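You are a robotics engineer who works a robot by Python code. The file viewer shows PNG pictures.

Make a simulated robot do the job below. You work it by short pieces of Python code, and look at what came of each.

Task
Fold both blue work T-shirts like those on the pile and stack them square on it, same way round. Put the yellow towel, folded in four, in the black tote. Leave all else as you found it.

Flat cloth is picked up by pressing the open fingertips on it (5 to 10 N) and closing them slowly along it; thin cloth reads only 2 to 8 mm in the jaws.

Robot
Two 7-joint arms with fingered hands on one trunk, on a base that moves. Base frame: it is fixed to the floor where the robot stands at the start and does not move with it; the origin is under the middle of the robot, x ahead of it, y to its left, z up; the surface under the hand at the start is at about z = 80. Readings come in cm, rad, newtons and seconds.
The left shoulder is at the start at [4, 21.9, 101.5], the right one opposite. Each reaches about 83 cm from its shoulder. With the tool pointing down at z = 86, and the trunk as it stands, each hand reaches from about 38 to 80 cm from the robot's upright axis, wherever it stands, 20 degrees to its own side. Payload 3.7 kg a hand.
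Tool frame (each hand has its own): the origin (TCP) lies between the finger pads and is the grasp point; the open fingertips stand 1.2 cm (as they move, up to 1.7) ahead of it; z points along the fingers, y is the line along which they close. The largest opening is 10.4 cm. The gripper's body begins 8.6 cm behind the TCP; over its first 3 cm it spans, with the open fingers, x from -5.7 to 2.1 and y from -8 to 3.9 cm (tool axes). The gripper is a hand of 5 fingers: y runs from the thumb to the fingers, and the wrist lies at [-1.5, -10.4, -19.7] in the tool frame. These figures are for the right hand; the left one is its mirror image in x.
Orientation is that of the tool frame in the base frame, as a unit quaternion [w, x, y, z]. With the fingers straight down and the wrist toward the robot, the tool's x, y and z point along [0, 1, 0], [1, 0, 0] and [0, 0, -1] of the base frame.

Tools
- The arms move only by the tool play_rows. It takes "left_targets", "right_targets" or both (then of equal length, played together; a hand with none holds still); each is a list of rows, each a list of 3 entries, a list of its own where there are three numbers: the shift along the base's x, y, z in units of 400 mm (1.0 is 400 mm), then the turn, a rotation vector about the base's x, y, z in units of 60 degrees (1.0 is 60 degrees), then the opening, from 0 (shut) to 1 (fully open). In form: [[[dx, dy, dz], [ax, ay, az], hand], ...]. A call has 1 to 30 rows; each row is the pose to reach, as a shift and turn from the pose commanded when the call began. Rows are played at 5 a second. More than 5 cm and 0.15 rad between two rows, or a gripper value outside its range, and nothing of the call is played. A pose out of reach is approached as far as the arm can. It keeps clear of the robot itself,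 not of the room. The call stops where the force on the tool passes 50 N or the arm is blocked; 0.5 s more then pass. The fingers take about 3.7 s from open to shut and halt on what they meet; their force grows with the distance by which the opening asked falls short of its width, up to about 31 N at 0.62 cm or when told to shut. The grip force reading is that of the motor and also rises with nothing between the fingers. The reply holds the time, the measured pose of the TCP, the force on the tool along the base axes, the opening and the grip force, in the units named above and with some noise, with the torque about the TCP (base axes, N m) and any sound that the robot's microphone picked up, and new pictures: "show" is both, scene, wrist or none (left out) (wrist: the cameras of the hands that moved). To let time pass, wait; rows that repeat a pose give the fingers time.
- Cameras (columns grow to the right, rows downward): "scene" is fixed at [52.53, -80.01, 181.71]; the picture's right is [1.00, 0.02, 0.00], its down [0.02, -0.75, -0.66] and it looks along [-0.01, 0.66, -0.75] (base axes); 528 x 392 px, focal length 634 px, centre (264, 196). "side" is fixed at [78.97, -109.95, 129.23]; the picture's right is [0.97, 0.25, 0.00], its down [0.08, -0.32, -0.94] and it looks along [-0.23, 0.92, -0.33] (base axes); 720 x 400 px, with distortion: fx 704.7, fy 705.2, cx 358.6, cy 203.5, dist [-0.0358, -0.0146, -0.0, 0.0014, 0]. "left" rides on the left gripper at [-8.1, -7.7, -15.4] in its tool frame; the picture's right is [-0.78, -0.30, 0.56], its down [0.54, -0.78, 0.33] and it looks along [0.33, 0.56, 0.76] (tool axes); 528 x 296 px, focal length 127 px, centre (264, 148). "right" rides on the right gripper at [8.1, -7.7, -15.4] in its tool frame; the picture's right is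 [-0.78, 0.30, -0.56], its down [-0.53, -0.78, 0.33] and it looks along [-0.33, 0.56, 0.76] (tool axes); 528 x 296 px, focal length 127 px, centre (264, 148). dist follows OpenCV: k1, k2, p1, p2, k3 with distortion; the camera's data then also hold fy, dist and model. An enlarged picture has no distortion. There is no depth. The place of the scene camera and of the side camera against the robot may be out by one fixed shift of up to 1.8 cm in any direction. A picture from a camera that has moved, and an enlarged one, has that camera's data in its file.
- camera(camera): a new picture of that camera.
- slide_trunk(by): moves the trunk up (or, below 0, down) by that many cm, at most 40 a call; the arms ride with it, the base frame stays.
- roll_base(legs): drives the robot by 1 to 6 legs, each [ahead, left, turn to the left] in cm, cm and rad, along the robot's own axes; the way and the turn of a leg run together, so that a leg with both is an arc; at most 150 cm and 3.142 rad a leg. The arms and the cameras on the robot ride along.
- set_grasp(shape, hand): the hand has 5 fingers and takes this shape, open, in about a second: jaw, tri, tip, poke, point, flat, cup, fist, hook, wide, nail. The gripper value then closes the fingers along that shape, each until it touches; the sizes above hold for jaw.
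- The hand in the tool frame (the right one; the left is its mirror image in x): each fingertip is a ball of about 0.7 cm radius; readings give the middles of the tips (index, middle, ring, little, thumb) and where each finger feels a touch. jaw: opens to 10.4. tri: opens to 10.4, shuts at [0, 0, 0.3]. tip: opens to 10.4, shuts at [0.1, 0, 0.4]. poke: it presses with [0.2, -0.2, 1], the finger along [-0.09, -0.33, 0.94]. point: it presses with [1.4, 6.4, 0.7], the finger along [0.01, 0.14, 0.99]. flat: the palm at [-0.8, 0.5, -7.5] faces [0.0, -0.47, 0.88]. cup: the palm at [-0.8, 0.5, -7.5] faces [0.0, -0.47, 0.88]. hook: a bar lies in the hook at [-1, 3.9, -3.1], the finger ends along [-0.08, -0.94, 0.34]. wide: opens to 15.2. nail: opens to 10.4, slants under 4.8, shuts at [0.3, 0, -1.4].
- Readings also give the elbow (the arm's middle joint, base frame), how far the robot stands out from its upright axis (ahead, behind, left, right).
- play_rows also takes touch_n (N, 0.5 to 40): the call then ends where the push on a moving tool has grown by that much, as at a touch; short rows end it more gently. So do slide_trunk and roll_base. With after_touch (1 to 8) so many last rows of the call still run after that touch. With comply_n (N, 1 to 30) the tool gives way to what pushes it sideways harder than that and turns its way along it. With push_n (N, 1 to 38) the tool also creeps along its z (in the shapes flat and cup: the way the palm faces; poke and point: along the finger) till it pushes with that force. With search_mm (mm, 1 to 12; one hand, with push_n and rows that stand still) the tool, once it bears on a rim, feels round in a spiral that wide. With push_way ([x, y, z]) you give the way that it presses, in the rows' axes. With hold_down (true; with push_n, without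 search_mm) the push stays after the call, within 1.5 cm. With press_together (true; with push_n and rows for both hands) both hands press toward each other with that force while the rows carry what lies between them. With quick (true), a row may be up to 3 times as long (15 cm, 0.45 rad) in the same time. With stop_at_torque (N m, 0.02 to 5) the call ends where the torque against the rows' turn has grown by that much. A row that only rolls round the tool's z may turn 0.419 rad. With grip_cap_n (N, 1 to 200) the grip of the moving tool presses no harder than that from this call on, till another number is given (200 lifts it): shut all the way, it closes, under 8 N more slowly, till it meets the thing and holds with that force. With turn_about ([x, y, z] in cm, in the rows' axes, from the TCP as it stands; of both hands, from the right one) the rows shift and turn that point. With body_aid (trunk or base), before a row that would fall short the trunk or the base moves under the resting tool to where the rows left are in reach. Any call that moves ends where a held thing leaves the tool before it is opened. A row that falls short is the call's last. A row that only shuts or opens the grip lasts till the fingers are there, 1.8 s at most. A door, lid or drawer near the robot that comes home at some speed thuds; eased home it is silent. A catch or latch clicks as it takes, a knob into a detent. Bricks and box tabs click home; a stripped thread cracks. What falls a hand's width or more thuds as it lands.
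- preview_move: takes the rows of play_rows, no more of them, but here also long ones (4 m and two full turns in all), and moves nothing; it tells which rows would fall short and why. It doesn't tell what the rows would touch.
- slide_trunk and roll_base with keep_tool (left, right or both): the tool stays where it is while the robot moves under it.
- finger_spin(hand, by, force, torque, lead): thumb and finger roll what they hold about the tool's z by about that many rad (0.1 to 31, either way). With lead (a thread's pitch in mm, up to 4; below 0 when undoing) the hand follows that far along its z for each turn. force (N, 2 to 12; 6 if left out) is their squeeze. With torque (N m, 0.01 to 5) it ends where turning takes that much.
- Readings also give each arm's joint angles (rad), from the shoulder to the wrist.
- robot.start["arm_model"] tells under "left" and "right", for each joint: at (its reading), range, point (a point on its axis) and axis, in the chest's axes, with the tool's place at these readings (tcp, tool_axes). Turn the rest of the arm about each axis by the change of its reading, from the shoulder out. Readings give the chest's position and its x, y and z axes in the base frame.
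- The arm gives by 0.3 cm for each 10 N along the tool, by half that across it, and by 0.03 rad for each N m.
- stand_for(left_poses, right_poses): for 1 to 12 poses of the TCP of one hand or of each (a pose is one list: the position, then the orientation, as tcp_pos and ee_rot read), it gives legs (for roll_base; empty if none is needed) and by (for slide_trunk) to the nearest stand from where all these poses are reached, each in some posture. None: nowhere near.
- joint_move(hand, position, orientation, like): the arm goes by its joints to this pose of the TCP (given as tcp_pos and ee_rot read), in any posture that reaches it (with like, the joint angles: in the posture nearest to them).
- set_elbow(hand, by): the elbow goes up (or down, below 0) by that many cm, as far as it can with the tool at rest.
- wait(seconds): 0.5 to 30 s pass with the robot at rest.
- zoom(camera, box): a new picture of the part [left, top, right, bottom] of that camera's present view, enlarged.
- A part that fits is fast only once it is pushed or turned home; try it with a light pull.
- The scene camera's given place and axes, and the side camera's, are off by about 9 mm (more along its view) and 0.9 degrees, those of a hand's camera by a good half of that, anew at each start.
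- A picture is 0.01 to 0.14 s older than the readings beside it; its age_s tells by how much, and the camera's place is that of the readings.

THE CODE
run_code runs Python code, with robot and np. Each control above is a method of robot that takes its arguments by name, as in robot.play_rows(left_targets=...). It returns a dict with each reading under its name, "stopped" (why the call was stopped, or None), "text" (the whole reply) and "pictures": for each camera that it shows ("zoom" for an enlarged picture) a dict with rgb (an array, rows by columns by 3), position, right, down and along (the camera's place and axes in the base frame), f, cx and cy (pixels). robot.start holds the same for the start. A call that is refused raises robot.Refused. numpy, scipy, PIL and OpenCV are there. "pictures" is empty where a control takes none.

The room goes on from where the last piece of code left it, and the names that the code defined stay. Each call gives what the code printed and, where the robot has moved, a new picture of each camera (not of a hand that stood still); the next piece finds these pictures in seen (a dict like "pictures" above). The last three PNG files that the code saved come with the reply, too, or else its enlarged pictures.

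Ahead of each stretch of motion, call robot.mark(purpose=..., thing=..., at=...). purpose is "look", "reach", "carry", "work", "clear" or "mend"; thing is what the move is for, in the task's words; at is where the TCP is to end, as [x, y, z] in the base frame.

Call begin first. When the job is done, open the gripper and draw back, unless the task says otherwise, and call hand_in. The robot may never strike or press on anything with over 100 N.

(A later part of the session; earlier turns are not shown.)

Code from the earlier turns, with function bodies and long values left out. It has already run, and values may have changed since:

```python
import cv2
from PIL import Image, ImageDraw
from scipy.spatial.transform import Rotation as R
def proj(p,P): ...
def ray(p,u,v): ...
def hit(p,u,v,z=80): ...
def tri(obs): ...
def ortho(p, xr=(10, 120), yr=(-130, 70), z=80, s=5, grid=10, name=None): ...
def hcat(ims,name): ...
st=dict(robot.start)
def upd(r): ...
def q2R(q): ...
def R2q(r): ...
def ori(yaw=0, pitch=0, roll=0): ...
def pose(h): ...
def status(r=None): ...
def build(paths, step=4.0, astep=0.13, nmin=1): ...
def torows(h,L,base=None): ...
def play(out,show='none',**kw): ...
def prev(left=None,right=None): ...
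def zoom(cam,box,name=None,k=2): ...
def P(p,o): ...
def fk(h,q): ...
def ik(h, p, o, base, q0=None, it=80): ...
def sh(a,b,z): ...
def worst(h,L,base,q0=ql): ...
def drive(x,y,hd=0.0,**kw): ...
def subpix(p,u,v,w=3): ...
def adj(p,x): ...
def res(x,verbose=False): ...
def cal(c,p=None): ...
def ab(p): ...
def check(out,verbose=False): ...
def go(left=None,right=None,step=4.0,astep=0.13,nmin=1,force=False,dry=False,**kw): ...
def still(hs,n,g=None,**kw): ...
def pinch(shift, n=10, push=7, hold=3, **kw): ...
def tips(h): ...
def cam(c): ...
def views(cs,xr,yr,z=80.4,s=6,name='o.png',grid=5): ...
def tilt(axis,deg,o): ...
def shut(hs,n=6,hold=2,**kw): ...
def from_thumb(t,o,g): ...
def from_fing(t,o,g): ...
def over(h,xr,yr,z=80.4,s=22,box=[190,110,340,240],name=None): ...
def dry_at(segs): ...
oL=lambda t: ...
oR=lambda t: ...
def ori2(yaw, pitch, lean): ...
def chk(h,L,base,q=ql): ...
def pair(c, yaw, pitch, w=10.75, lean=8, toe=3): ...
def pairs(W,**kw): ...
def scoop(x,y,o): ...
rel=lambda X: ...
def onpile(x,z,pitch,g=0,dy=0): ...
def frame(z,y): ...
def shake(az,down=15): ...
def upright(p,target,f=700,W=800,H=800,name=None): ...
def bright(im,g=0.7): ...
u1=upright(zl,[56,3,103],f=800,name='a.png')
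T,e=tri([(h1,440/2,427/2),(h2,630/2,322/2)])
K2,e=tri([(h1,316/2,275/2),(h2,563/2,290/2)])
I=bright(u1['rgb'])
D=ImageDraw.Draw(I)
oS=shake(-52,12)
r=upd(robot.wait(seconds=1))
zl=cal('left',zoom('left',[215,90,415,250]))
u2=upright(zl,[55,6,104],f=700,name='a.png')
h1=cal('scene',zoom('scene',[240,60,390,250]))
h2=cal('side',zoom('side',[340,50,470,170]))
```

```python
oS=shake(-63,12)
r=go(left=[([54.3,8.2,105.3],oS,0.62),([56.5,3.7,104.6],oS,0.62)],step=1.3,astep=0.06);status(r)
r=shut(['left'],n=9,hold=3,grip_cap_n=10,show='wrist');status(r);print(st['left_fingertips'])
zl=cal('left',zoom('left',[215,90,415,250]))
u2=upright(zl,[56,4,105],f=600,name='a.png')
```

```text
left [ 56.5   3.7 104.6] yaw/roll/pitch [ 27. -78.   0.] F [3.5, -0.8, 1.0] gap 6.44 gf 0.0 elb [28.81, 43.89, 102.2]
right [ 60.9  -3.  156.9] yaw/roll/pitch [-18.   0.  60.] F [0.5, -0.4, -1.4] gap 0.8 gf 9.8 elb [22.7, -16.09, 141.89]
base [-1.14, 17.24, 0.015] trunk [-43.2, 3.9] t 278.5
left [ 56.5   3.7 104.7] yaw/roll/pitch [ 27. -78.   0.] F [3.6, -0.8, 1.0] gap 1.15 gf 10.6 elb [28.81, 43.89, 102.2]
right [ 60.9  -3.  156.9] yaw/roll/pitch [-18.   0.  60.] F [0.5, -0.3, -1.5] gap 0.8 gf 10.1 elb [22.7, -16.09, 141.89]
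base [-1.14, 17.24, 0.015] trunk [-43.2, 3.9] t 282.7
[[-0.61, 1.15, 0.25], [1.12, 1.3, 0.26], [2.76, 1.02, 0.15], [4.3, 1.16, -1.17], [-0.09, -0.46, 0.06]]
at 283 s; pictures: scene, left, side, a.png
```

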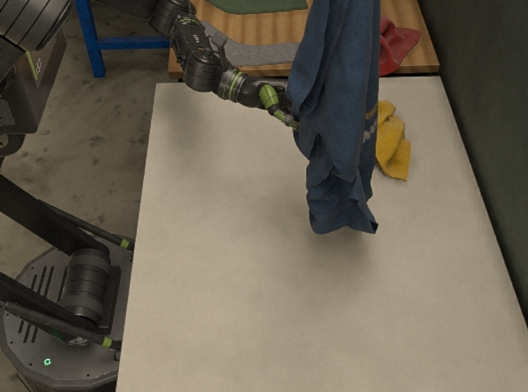

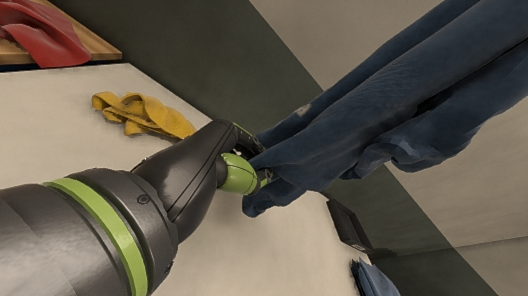

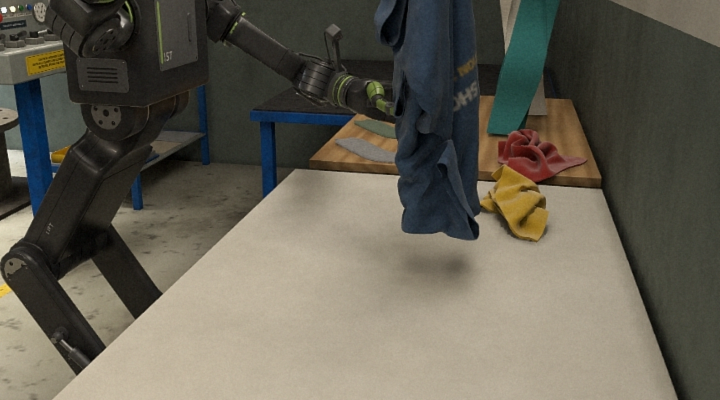

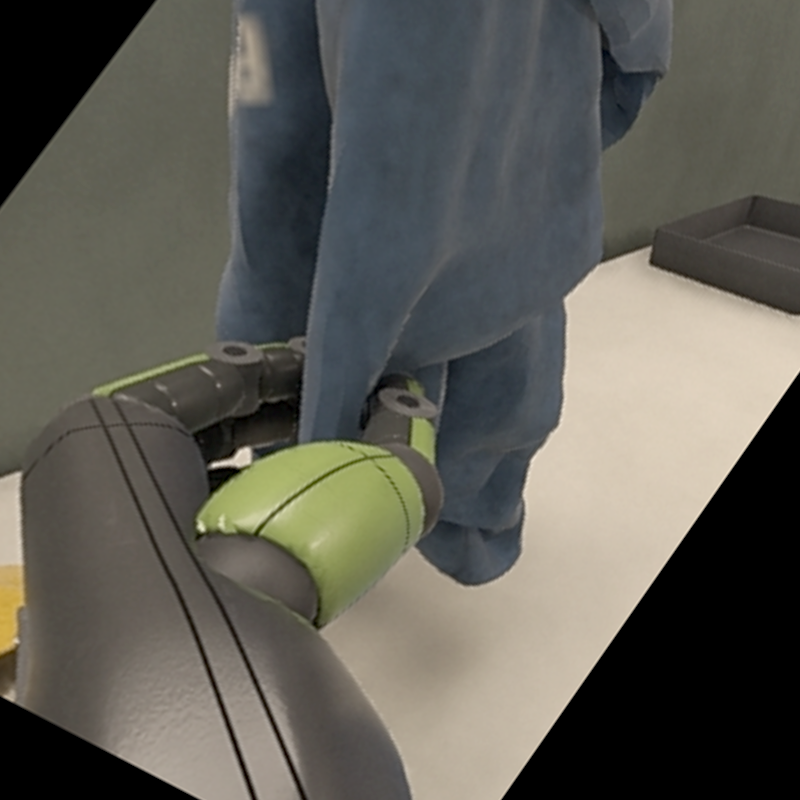

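```python
robot.mark(purpose='work',thing='spread the blue T-shirt in the air',at=[50,30,150])
oE=ori(-5,45);o0=pose('left')[1]
sl=lambda a,b,t:R.from_rotvec((b*a.inv()).as_rotvec()*t)*a
L=[];Rr=[]
for t in(0.25,0.5,0.75,1.0):
    pr=np.array([61,-3,157])*(1-t)+np.array([52,-21,150])*t
    a=np.radians(8+82*t)
    pl=pr+np.array([-4.5*(1-t),0,0])+50.5*np.array([0,np.sin(a),-np.cos(a)])
    L.append((pl,sl(o0,oE,t),0));Rr.append((pr,ori(-18+18*t,60-12*t),0))
if go(L,Rr,step=3,dry=True):
    r=go(L,Rr,step=3,show='both');status(r)
```

```text
every row is in reach
left [ 52.   29.4 150. ] yaw/roll/pitch [-5.  0. 45.] F [-0.3, 0.0, 0.2] gap 0.84 gf 10.0 elb [23.6, 54.2, 137.79]
right [ 51.9 -21.1 150. ] yaw/roll/pitch [ 0. -0. 48.] F [0.4, -0.5, -0.3] gap 0.8 gf 10.4 elb [14.2, -31.59, 132.7]
base [-1.14, 17.24, 0.015] trunk [-43.2, 3.9] t 288.6
at 289 s; pictures: scene, right, left, side
```

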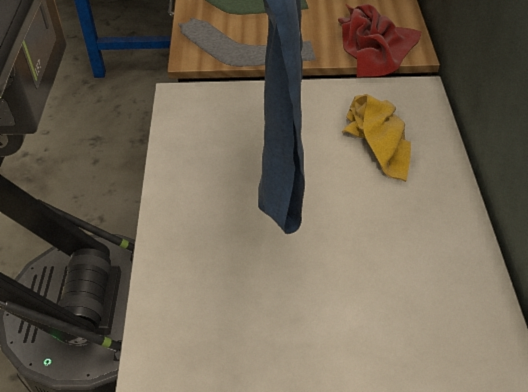

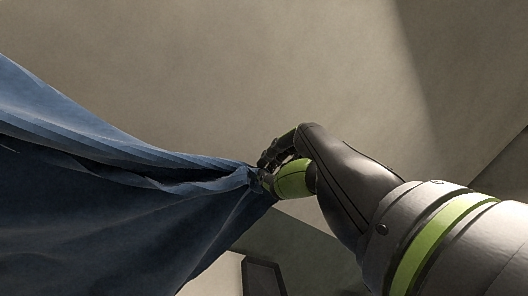

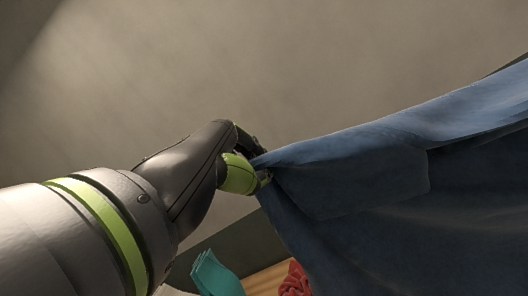

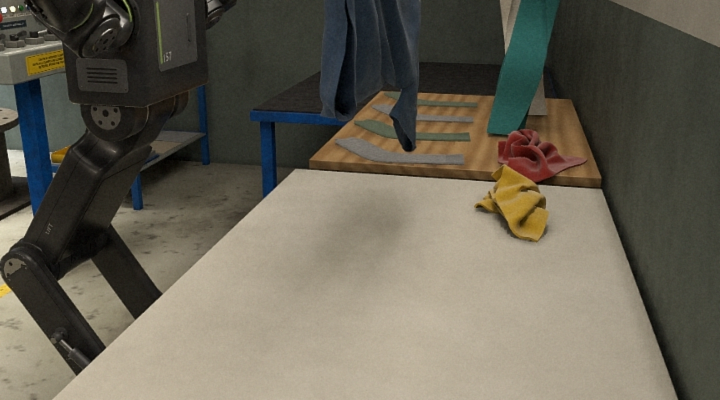

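```python
A=cam('left');B=cam('right')
a=upright(A,[52,10,140],f=330,W=800,H=600);b=upright(B,[52,-4,140],f=330,W=800,H=600)
hcat([bright(b['rgb'],0.55),bright(a['rgb'],0.55)][::-1],'a.png')
h1=cal('scene',zoom('scene',[200,0,370,250]));bright(h1['rgb']).resize((1056,784)).save('b.png')
h2=cal('side',zoom('side',[280,0,460,170]));bright(h2['rgb']).resize((1440,800)).save('c.png')
```

```text
at 290 s; pictures: a.png, b.png, c.png
```

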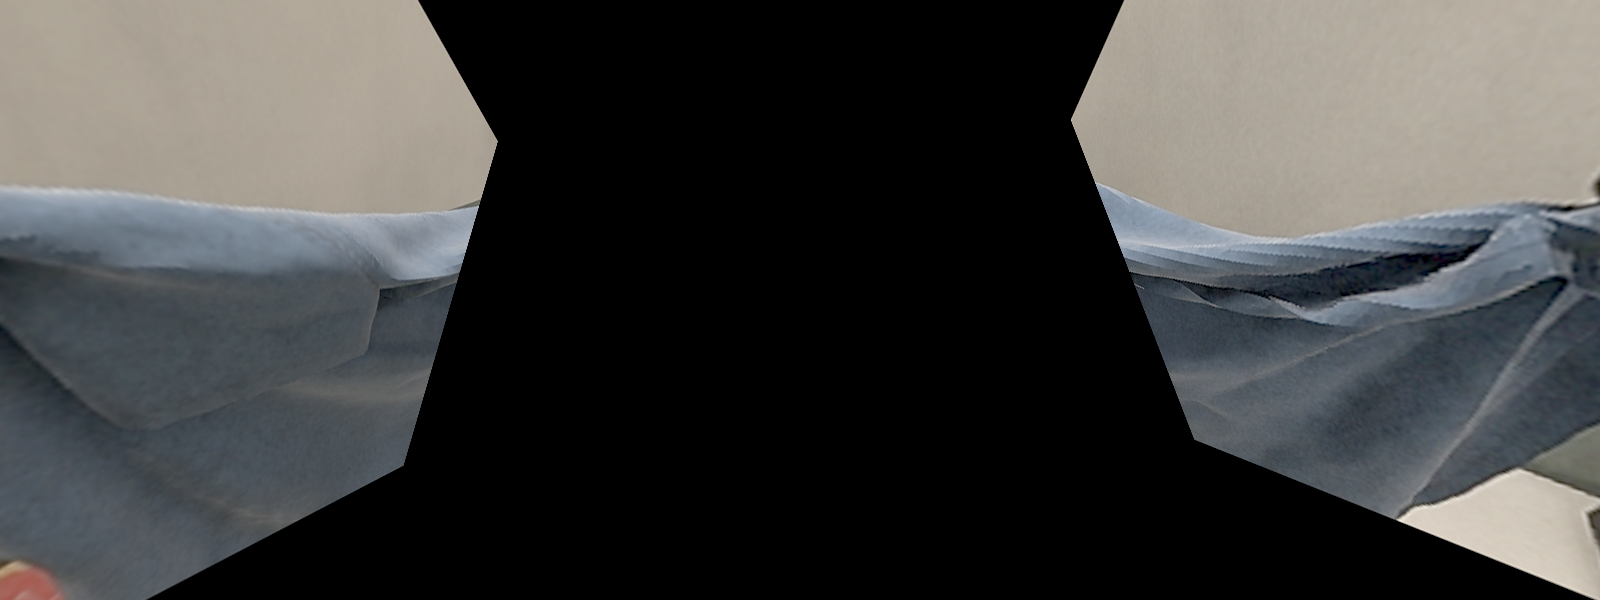

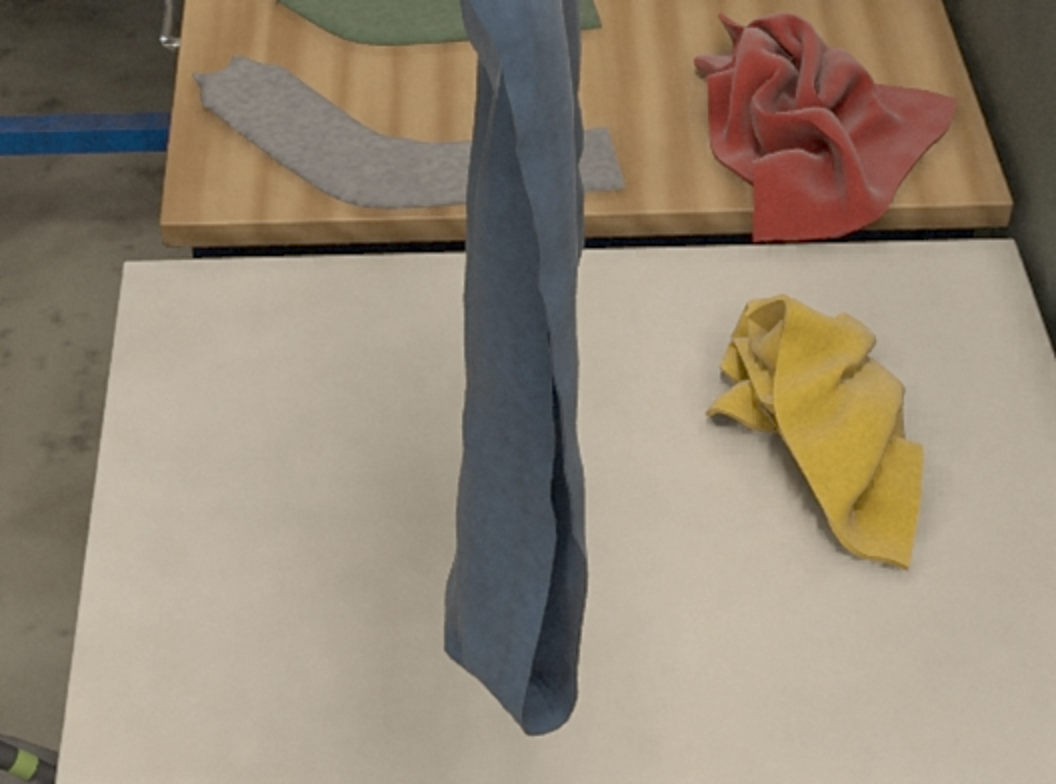

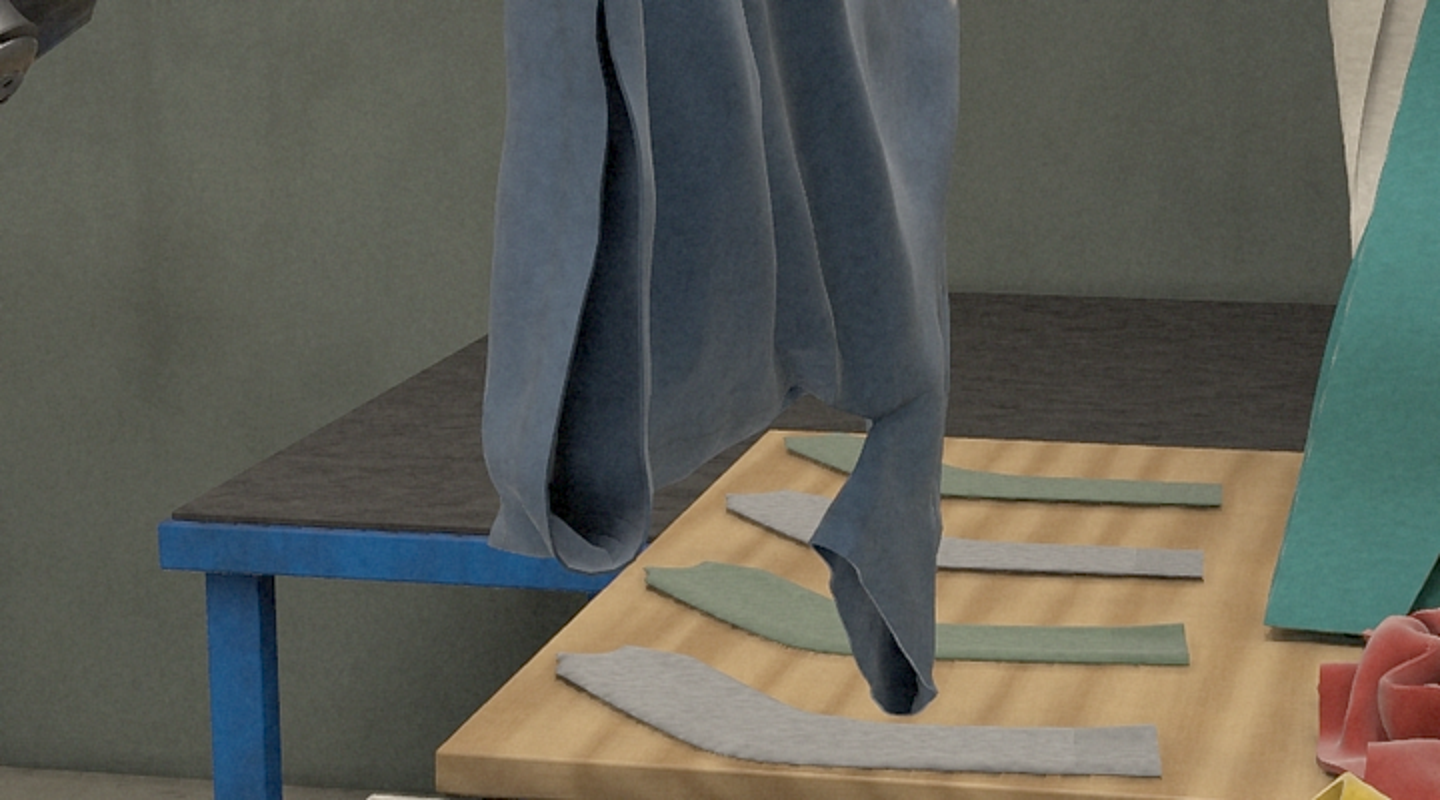

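```python
print('hem corner',tri([(h1,535/2,735/2),(h2,598/2,570/2)]))
robot.mark(purpose='work',thing='lay the blue T-shirt flat, back up',at=[82,-3,84])
r=drive(-20,-29,0.0);status(r)
yc=-29.0;hw=26.3
def two(x,z,pitch,g=0,dx=0,yaw=0): return ([x+dx,yc+hw,z],ori(-yaw,pitch),g),([x-dx,yc-hw,z],ori(yaw,pitch),g)
def twos(W): P=[two(*w) for w in W];return [p[0] for p in P],[p[1] for p in P]
L,Rr=twos([(19,142,30),(17,130,12),(17,117.5,-3)])
if go(L,Rr,step=3,dry=True):
    r=go(L,Rr,step=3,show='both');status(r)
```

```text
hem corner (array([ 54.37571929, -23.76660548, 109.04736448]), [0.38555653507105886, 0.38555653507104476])
left [ 32.8 -16.5 150.1] yaw/roll/pitch [-5.  0. 45.] F [-0.3, -0.2, 0.3] gap 0.84 gf 10.4 elb [4.6, 8.5, 137.8]
right [ 32.7 -67.  150. ] yaw/roll/pitch [-0. -0. 48.] F [0.1, -0.5, -0.3] gap 0.8 gf 10.0 elb [-5.0, -77.32, 132.72]
base [-20.09, -28.8, 0.007] trunk [-43.1, 4.0] t 293.7
every row is in reach
left [ 17.2  -2.5 117.4] yaw/roll/pitch [ 0. -0. -3.] F [0.1, -0.2, -1.2] gap 0.8 gf 9.7 elb [-4.49, 22.3, 124.8]
right [ 17.1 -55.1 117.5] yaw/roll/pitch [-0. -0. -3.] F [0.8, 0.0, -0.3] gap 0.77 gf 9.6 elb [-6.81, -79.91, 127.5]
base [-20.09, -28.8, 0.007] trunk [-43.1, 4.0] t 299.7
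at 301 s; pictures: scene, right, left, side
```

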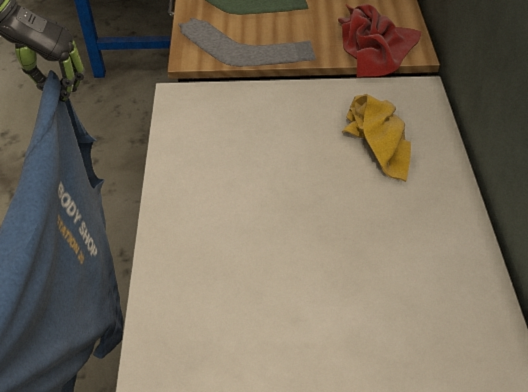

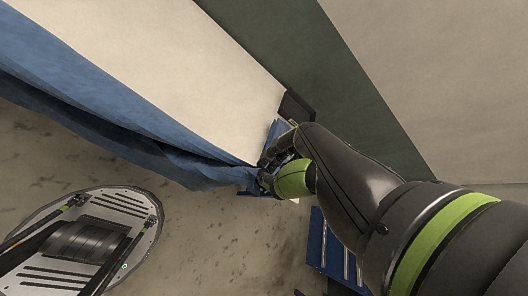

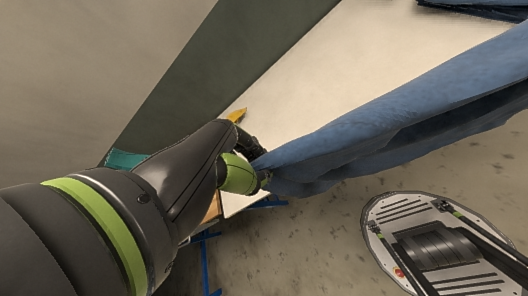

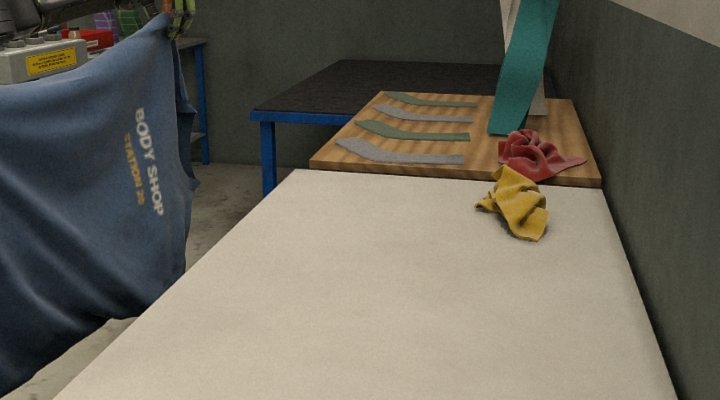

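```python
sd=cam('side');sc=cam('scene')
def planeview(p,x,yr,zr,s=8):
    ys=np.arange(yr[0],yr[1],1/s);zs=np.arange(zr[1],zr[0],-1/s);Y,Z=np.meshgrid(ys,zs)
    uv=np.nan_to_num(proj(p,np.stack([np.full_like(Y,x),Y,Z],-1)),nan=-10).astype(np.float32)-0.5
    I=bright(cv2.remap(np.ascontiguousarray(p['rgb']),uv[...,0],uv[...,1],cv2.INTER_CUBIC));D=ImageDraw.Draw(I,'RGBA')
    for y in range(int(np.ceil(yr[0]/5))*5,int(yr[1]),5):D.line([((y-yr[0])*s,0),((y-yr[0])*s,I.size[1])],fill=(255,255,255,40));D.text(((y-yr[0])*s+2,2),str(y),fill=(255,60,60,255))
    for z in range(int(np.ceil(zr[0]/5))*5,int(zr[1]),5):D.line([(0,(zr[1]-z)*s),(I.size[0],(zr[1]-z)*s)],fill=(255,255,255,40));D.text((2,(zr[1]-z)*s+1),str(z),fill=(255,60,60,255))
    return I
hcat([planeview(sd,18,(-65,15),(55,125)),planeview(sc,18,(-65,15),(55,125))],'o.png')
```

```text
at 301 s; pictures: o.png
```

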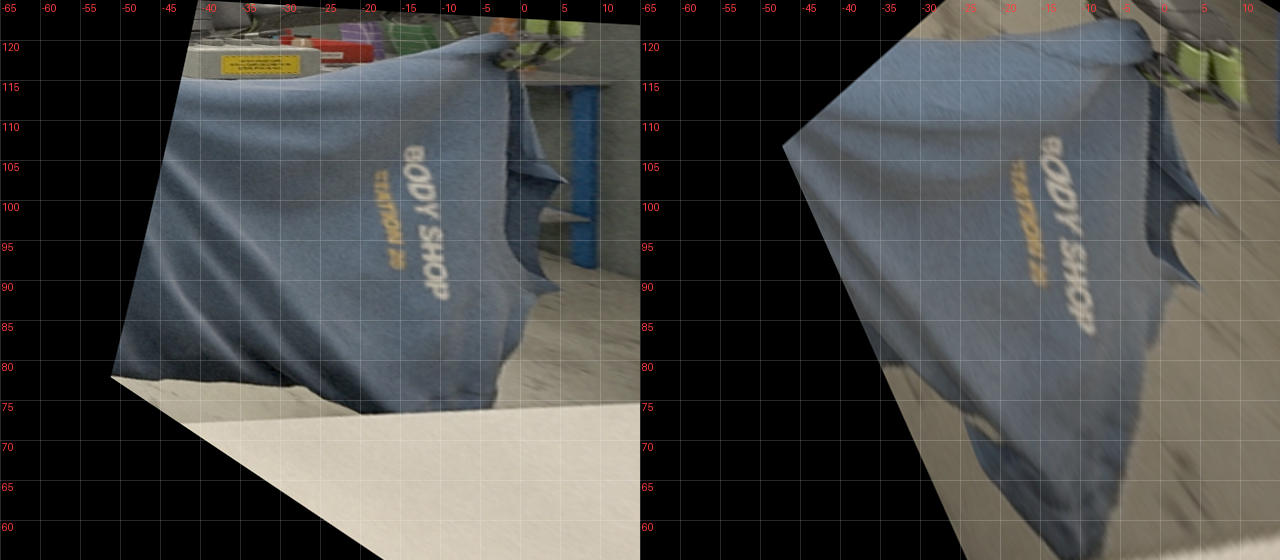

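```python
r=go([([17,-2.2,118],ori(0,-3),0)],[([17,-57.2,115],ori(0,-3),0)],step=1.0);status(r)
hcat([planeview(cam('side'),18,(-65,15),(55,125))],'a.png')
r=drive(13,-28.8,0.0);status(r)
```

```text
left [ 16.9  -2.2 118.1] yaw/roll/pitch [-0. -0. -3.] F [0.1, -1.0, -1.5] gap 0.8 gf 10.0 elb [-4.77, 22.39, 124.79]
right [ 16.9 -57.2 115. ] yaw/roll/pitch [ 0. -0. -3.] F [0.6, 1.1, 0.0] gap 0.77 gf 9.6 elb [-8.7, -81.0, 125.1]
base [-20.09, -28.8, 0.007] trunk [-43.1, 4.0] t 302.6
left [ 49.9  -2.1 118. ] yaw/roll/pitch [-0. -0. -3.] F [0.5, -1.1, -1.3] gap 0.8 gf 9.8 elb [27.88, 22.58, 124.92]
right [ 50.  -57.1 114.9] yaw/roll/pitch [ 0. -0. -3.] F [0.8, 0.6, 0.1] gap 0.77 gf 10.1 elb [24.01, -80.9, 125.0]
base [12.99, -28.58, 0.009] trunk [-43.2, 3.9] t 305.4
at 306 s; pictures: scene, right, left, side, a.png
```

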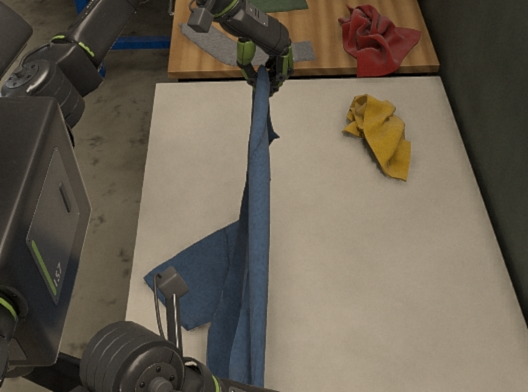

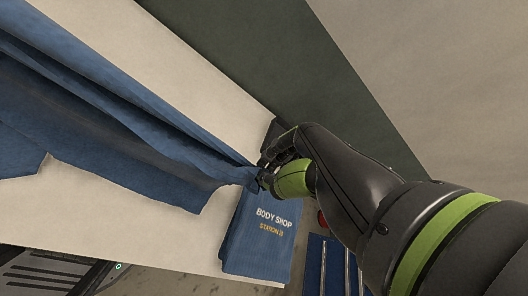

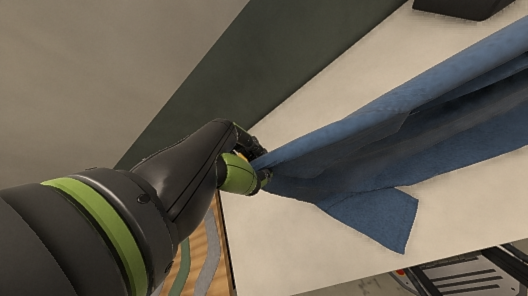

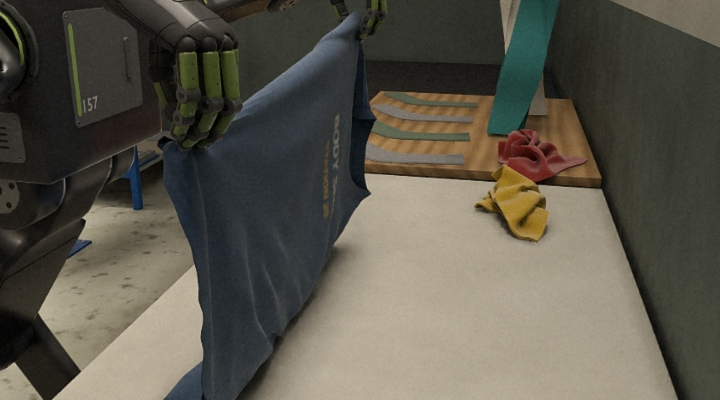

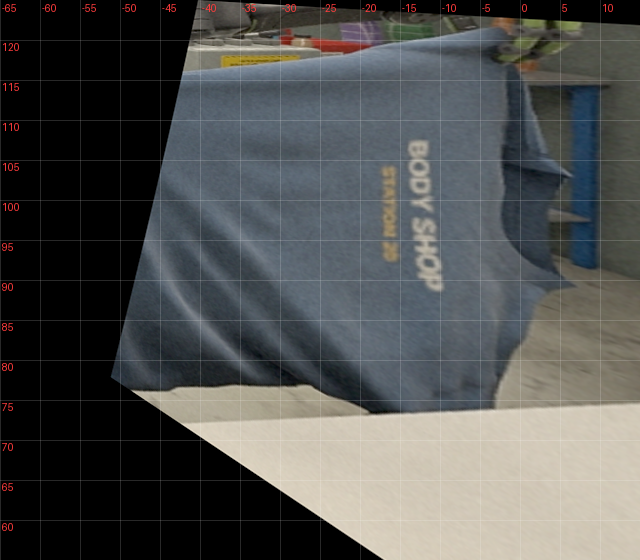

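```python
L=[([60,-2.2,108],ori(0,0),0),([72,-2.2,96],ori(0,3),0),([82.5,-2.2,85],ori(0,8),0)]
Rr=[([59,-57,105.5],ori(0,0),0),([70,-57,95],ori(0,0),0),([79.5,-57,85],ori(0,0),0)]
if go(L,Rr,step=2.2,dry=True):
    r=go(L,Rr,step=2.2,show='both');status(r)
    ps=views(['scene','left','right'],(20,100),(-75,15),s=7)
```

```text
every row is in reach
left [82.3 -2.1 85.1] yaw/roll/pitch [-0. -0.  8.] F [-0.8, -0.7, -0.3] gap 0.8 gf 10.3 elb [42.51, 9.79, 111.0]
right [ 79.4 -56.9  85.1] yaw/roll/pitch [-0. -0.  0.] F [0.4, 0.7, 0.1] gap 0.77 gf 10.0 elb [43.19, -68.08, 116.31]
base [13.04, -28.59, 0.009] trunk [-43.2, 3.9] t 314.7
at 315 s; pictures: scene, right, left, side, o.png
```

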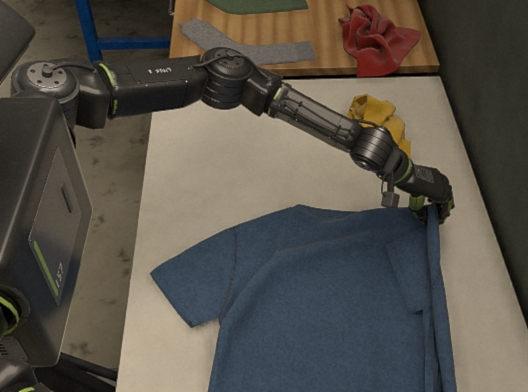

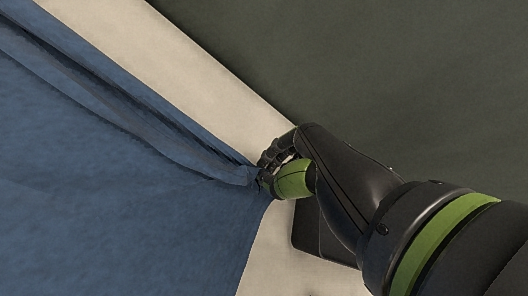

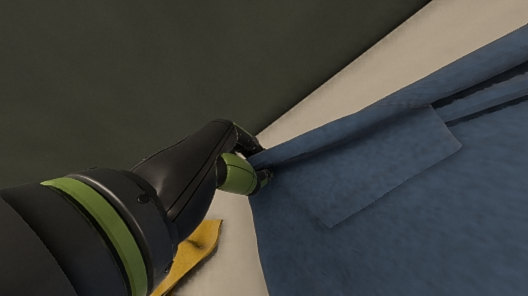

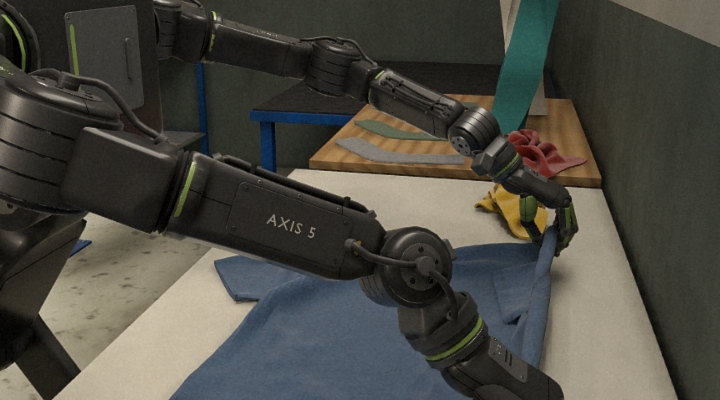

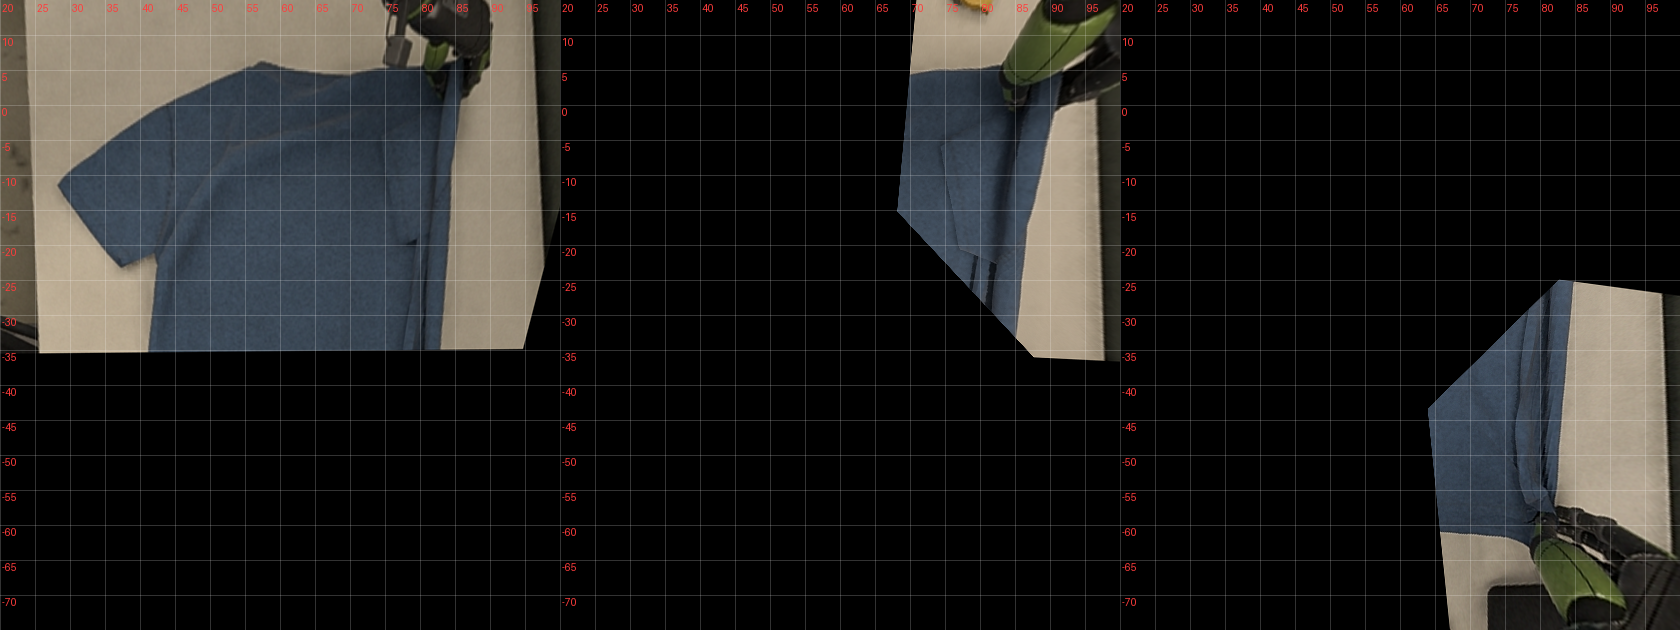

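```python
status()
ps=views(['scene','side'],(20,100),(-70,20),z=80.6,s=7,name='o.png')
z1=zoom('side',[200,120,560,330],'z1.png')
z2=zoom('scene',[60,200,460,392],'z2.png')
```

```text
left [82.3 -2.1 85.1] yaw/roll/pitch [-0. -0.  8.] F [-0.8, -0.7, -0.3] gap 0.8 gf 10.3 elb [42.51, 9.79, 111.0]
right [ 79.4 -56.9  85.1] yaw/roll/pitch [-0. -0.  0.] F [0.4, 0.7, 0.1] gap 0.77 gf 10.0 elb [43.19, -68.08, 116.31]
base [13.04, -28.59, 0.009] trunk [-43.2, 3.9] t 314.7
at 315 s; pictures: o.png, z1.png, z2.png
```

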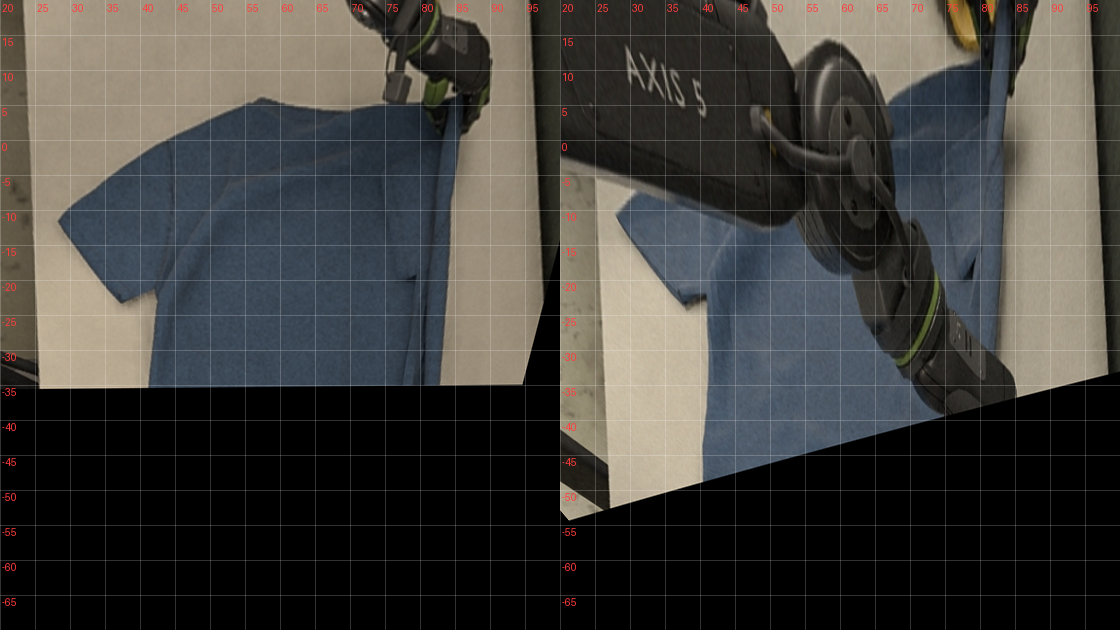

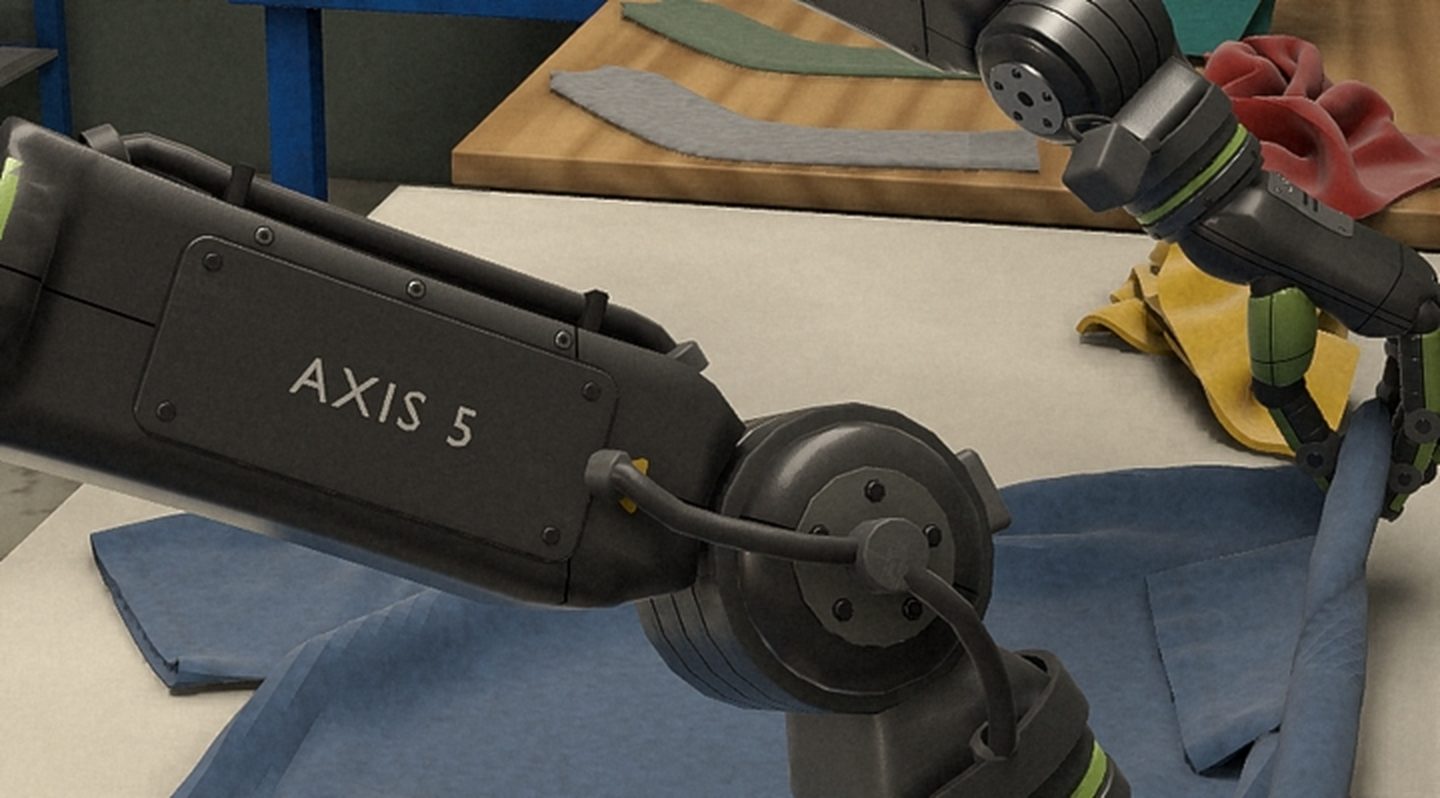

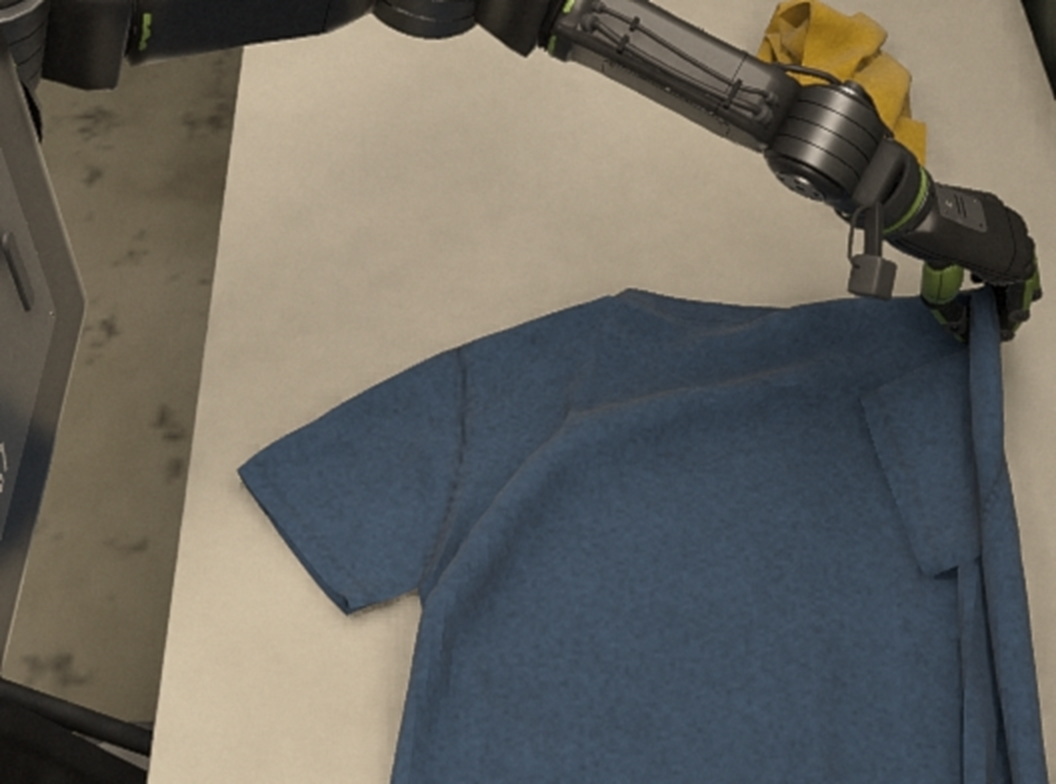

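```python
pl=cam('left');pr=cam('right')
a=cal('left',zoom('left',[100,40,400,290]));b=cal('right',zoom('right',[130,40,430,290]))
bright(a['rgb']).resize((a['rgb'].shape[1]*2,a['rgb'].shape[0]*2),Image.LANCZOS).save('z1.png')
bright(b['rgb']).resize((b['rgb'].shape[1]*2,b['rgb'].shape[0]*2),Image.LANCZOS).save('z2.png')
hcat([bright(np.array(ortho(p,xr=(25,100),yr=(-75,15),z=80.6,s=8,grid=5))) for p in (pl,pr)],'o.png')
print(tips('left'),tips('right'))
```

```text
[[83.50234483 -2.82206933 84.86251893]
 [83.53918162 -1.04197243 84.97608856]
 [83.01024397  0.67897981 85.09075491]
 [83.11105884  2.20054164 86.39531841]
 [81.88274968 -2.21948709 84.9664718 ]] [[ 80.50169186 -56.31385203  84.88830814]
 [ 80.52690996 -58.00465887  84.63309004]
 [ 79.95196369 -59.75167458  85.11803631]
 [ 80.18814875 -61.09883493  86.36185125]
 [ 78.80017157 -56.84869921  85.00982843]]
at 315 s; pictures: z1.png, z2.png, o.png
```

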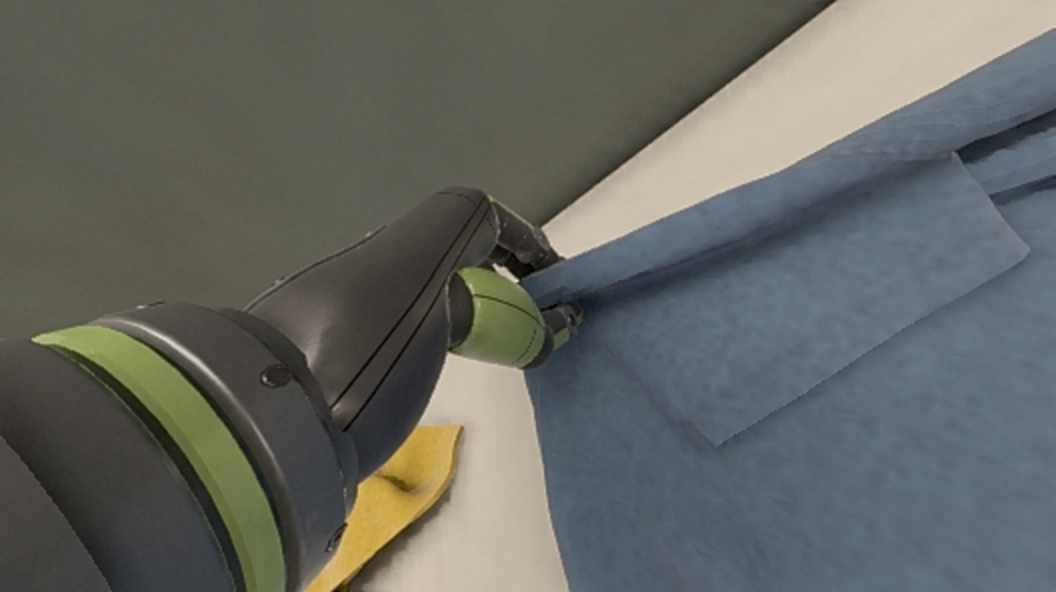

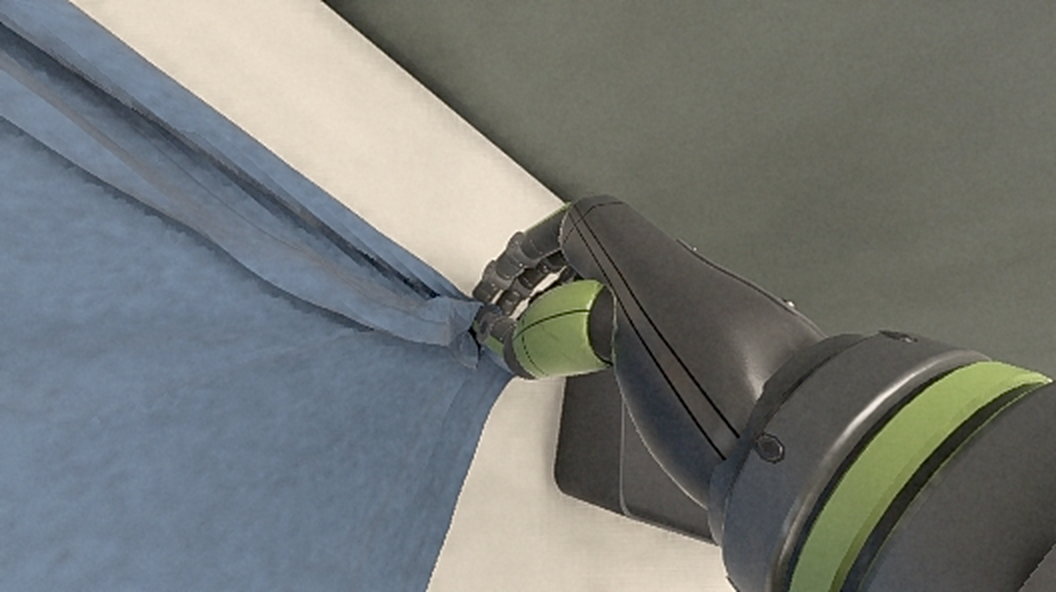

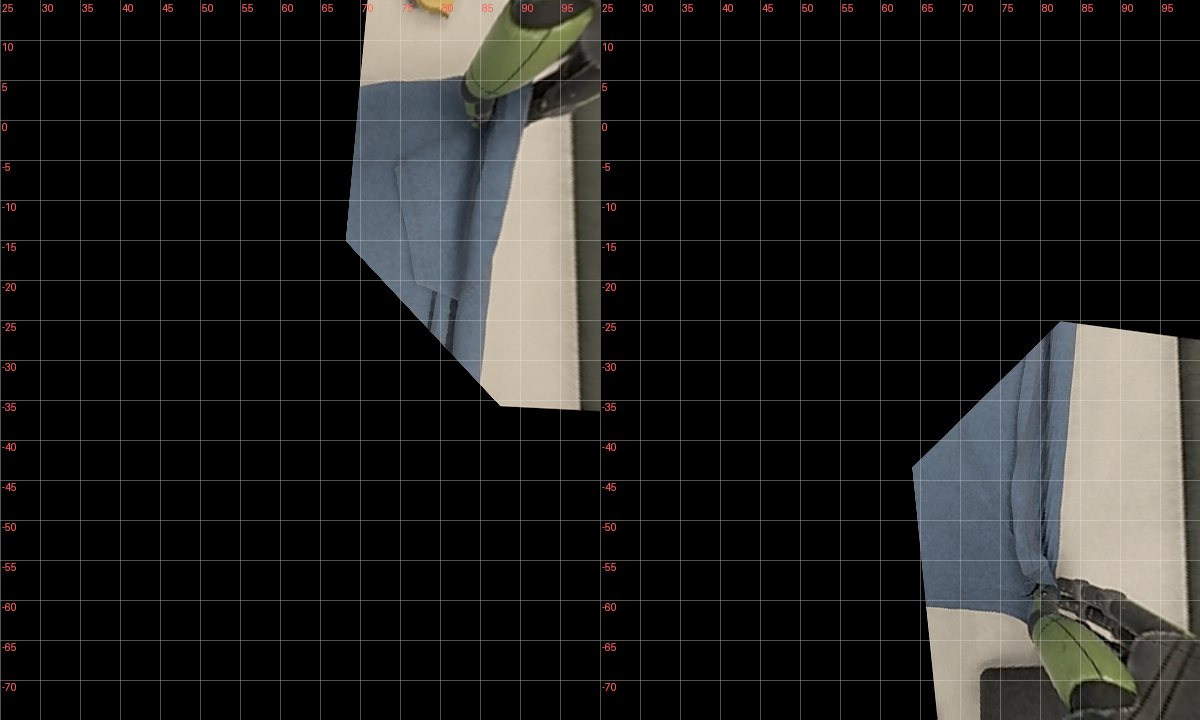

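```python
robot.mark(purpose='clear',thing='second blue T-shirt',at=[77,-11,92])
L=[([83.8,-2.1,83.4],ori(0,10),0),([84.2,-2.1,83.0],ori(0,10),0.26),([84.2,-2.1,83.2],ori(0,10),0.3),([83.8,-2.5,88.5],ori(0,12),0.3),([77,-11,92],ori(0,20),0.42)]
Rr=[([82.2,-56.9,83.4],ori(0,10),0),([83.2,-56.9,82.8],ori(0,14),0.28),([83.2,-56.9,83.0],ori(0,14),0.34),([82.8,-56.9,88.5],ori(0,16),0.34),([81,-56.5,91],ori(0,18),0.4)]
print(go(L,Rr,dry=True))
r=go(L,Rr,step=3.0,nmin=2);status(r)
z1=zoom('side',[360,170,620,330],'z1.png')
a=cal('left',zoom('left',[130,70,400,260]));b=cal('right',zoom('right',[130,70,400,260]))
hcat([bright(a['rgb']),bright(b['rgb'])],'z2.png')
ps={c:cam(c) for c in('scene','left','right')}
hcat([bright(np.array(ortho(ps[c],xr=(55,100),yr=(-75,15),z=81,s=10,grid=5))) for c in ps],'o.png')
```

```text
every row is in reach
True
left [ 77.1 -11.   91.9] yaw/roll/pitch [ 0.  0. 20.] F [-0.3, 0.4, 0.2] gap 4.27 gf 0.1 elb [40.8, 12.09, 110.79]
right [ 81.  -56.5  91. ] yaw/roll/pitch [ 0.  0. 18.] F [0.9, -0.4, 0.3] gap 4.2 gf 0.1 elb [40.49, -71.6, 116.4]
base [13.04, -28.59, 0.009] trunk [-43.2, 3.9] t 318.9
at 319 s; pictures: scene, right, left, side, z1.png, z2.png, o.png
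```

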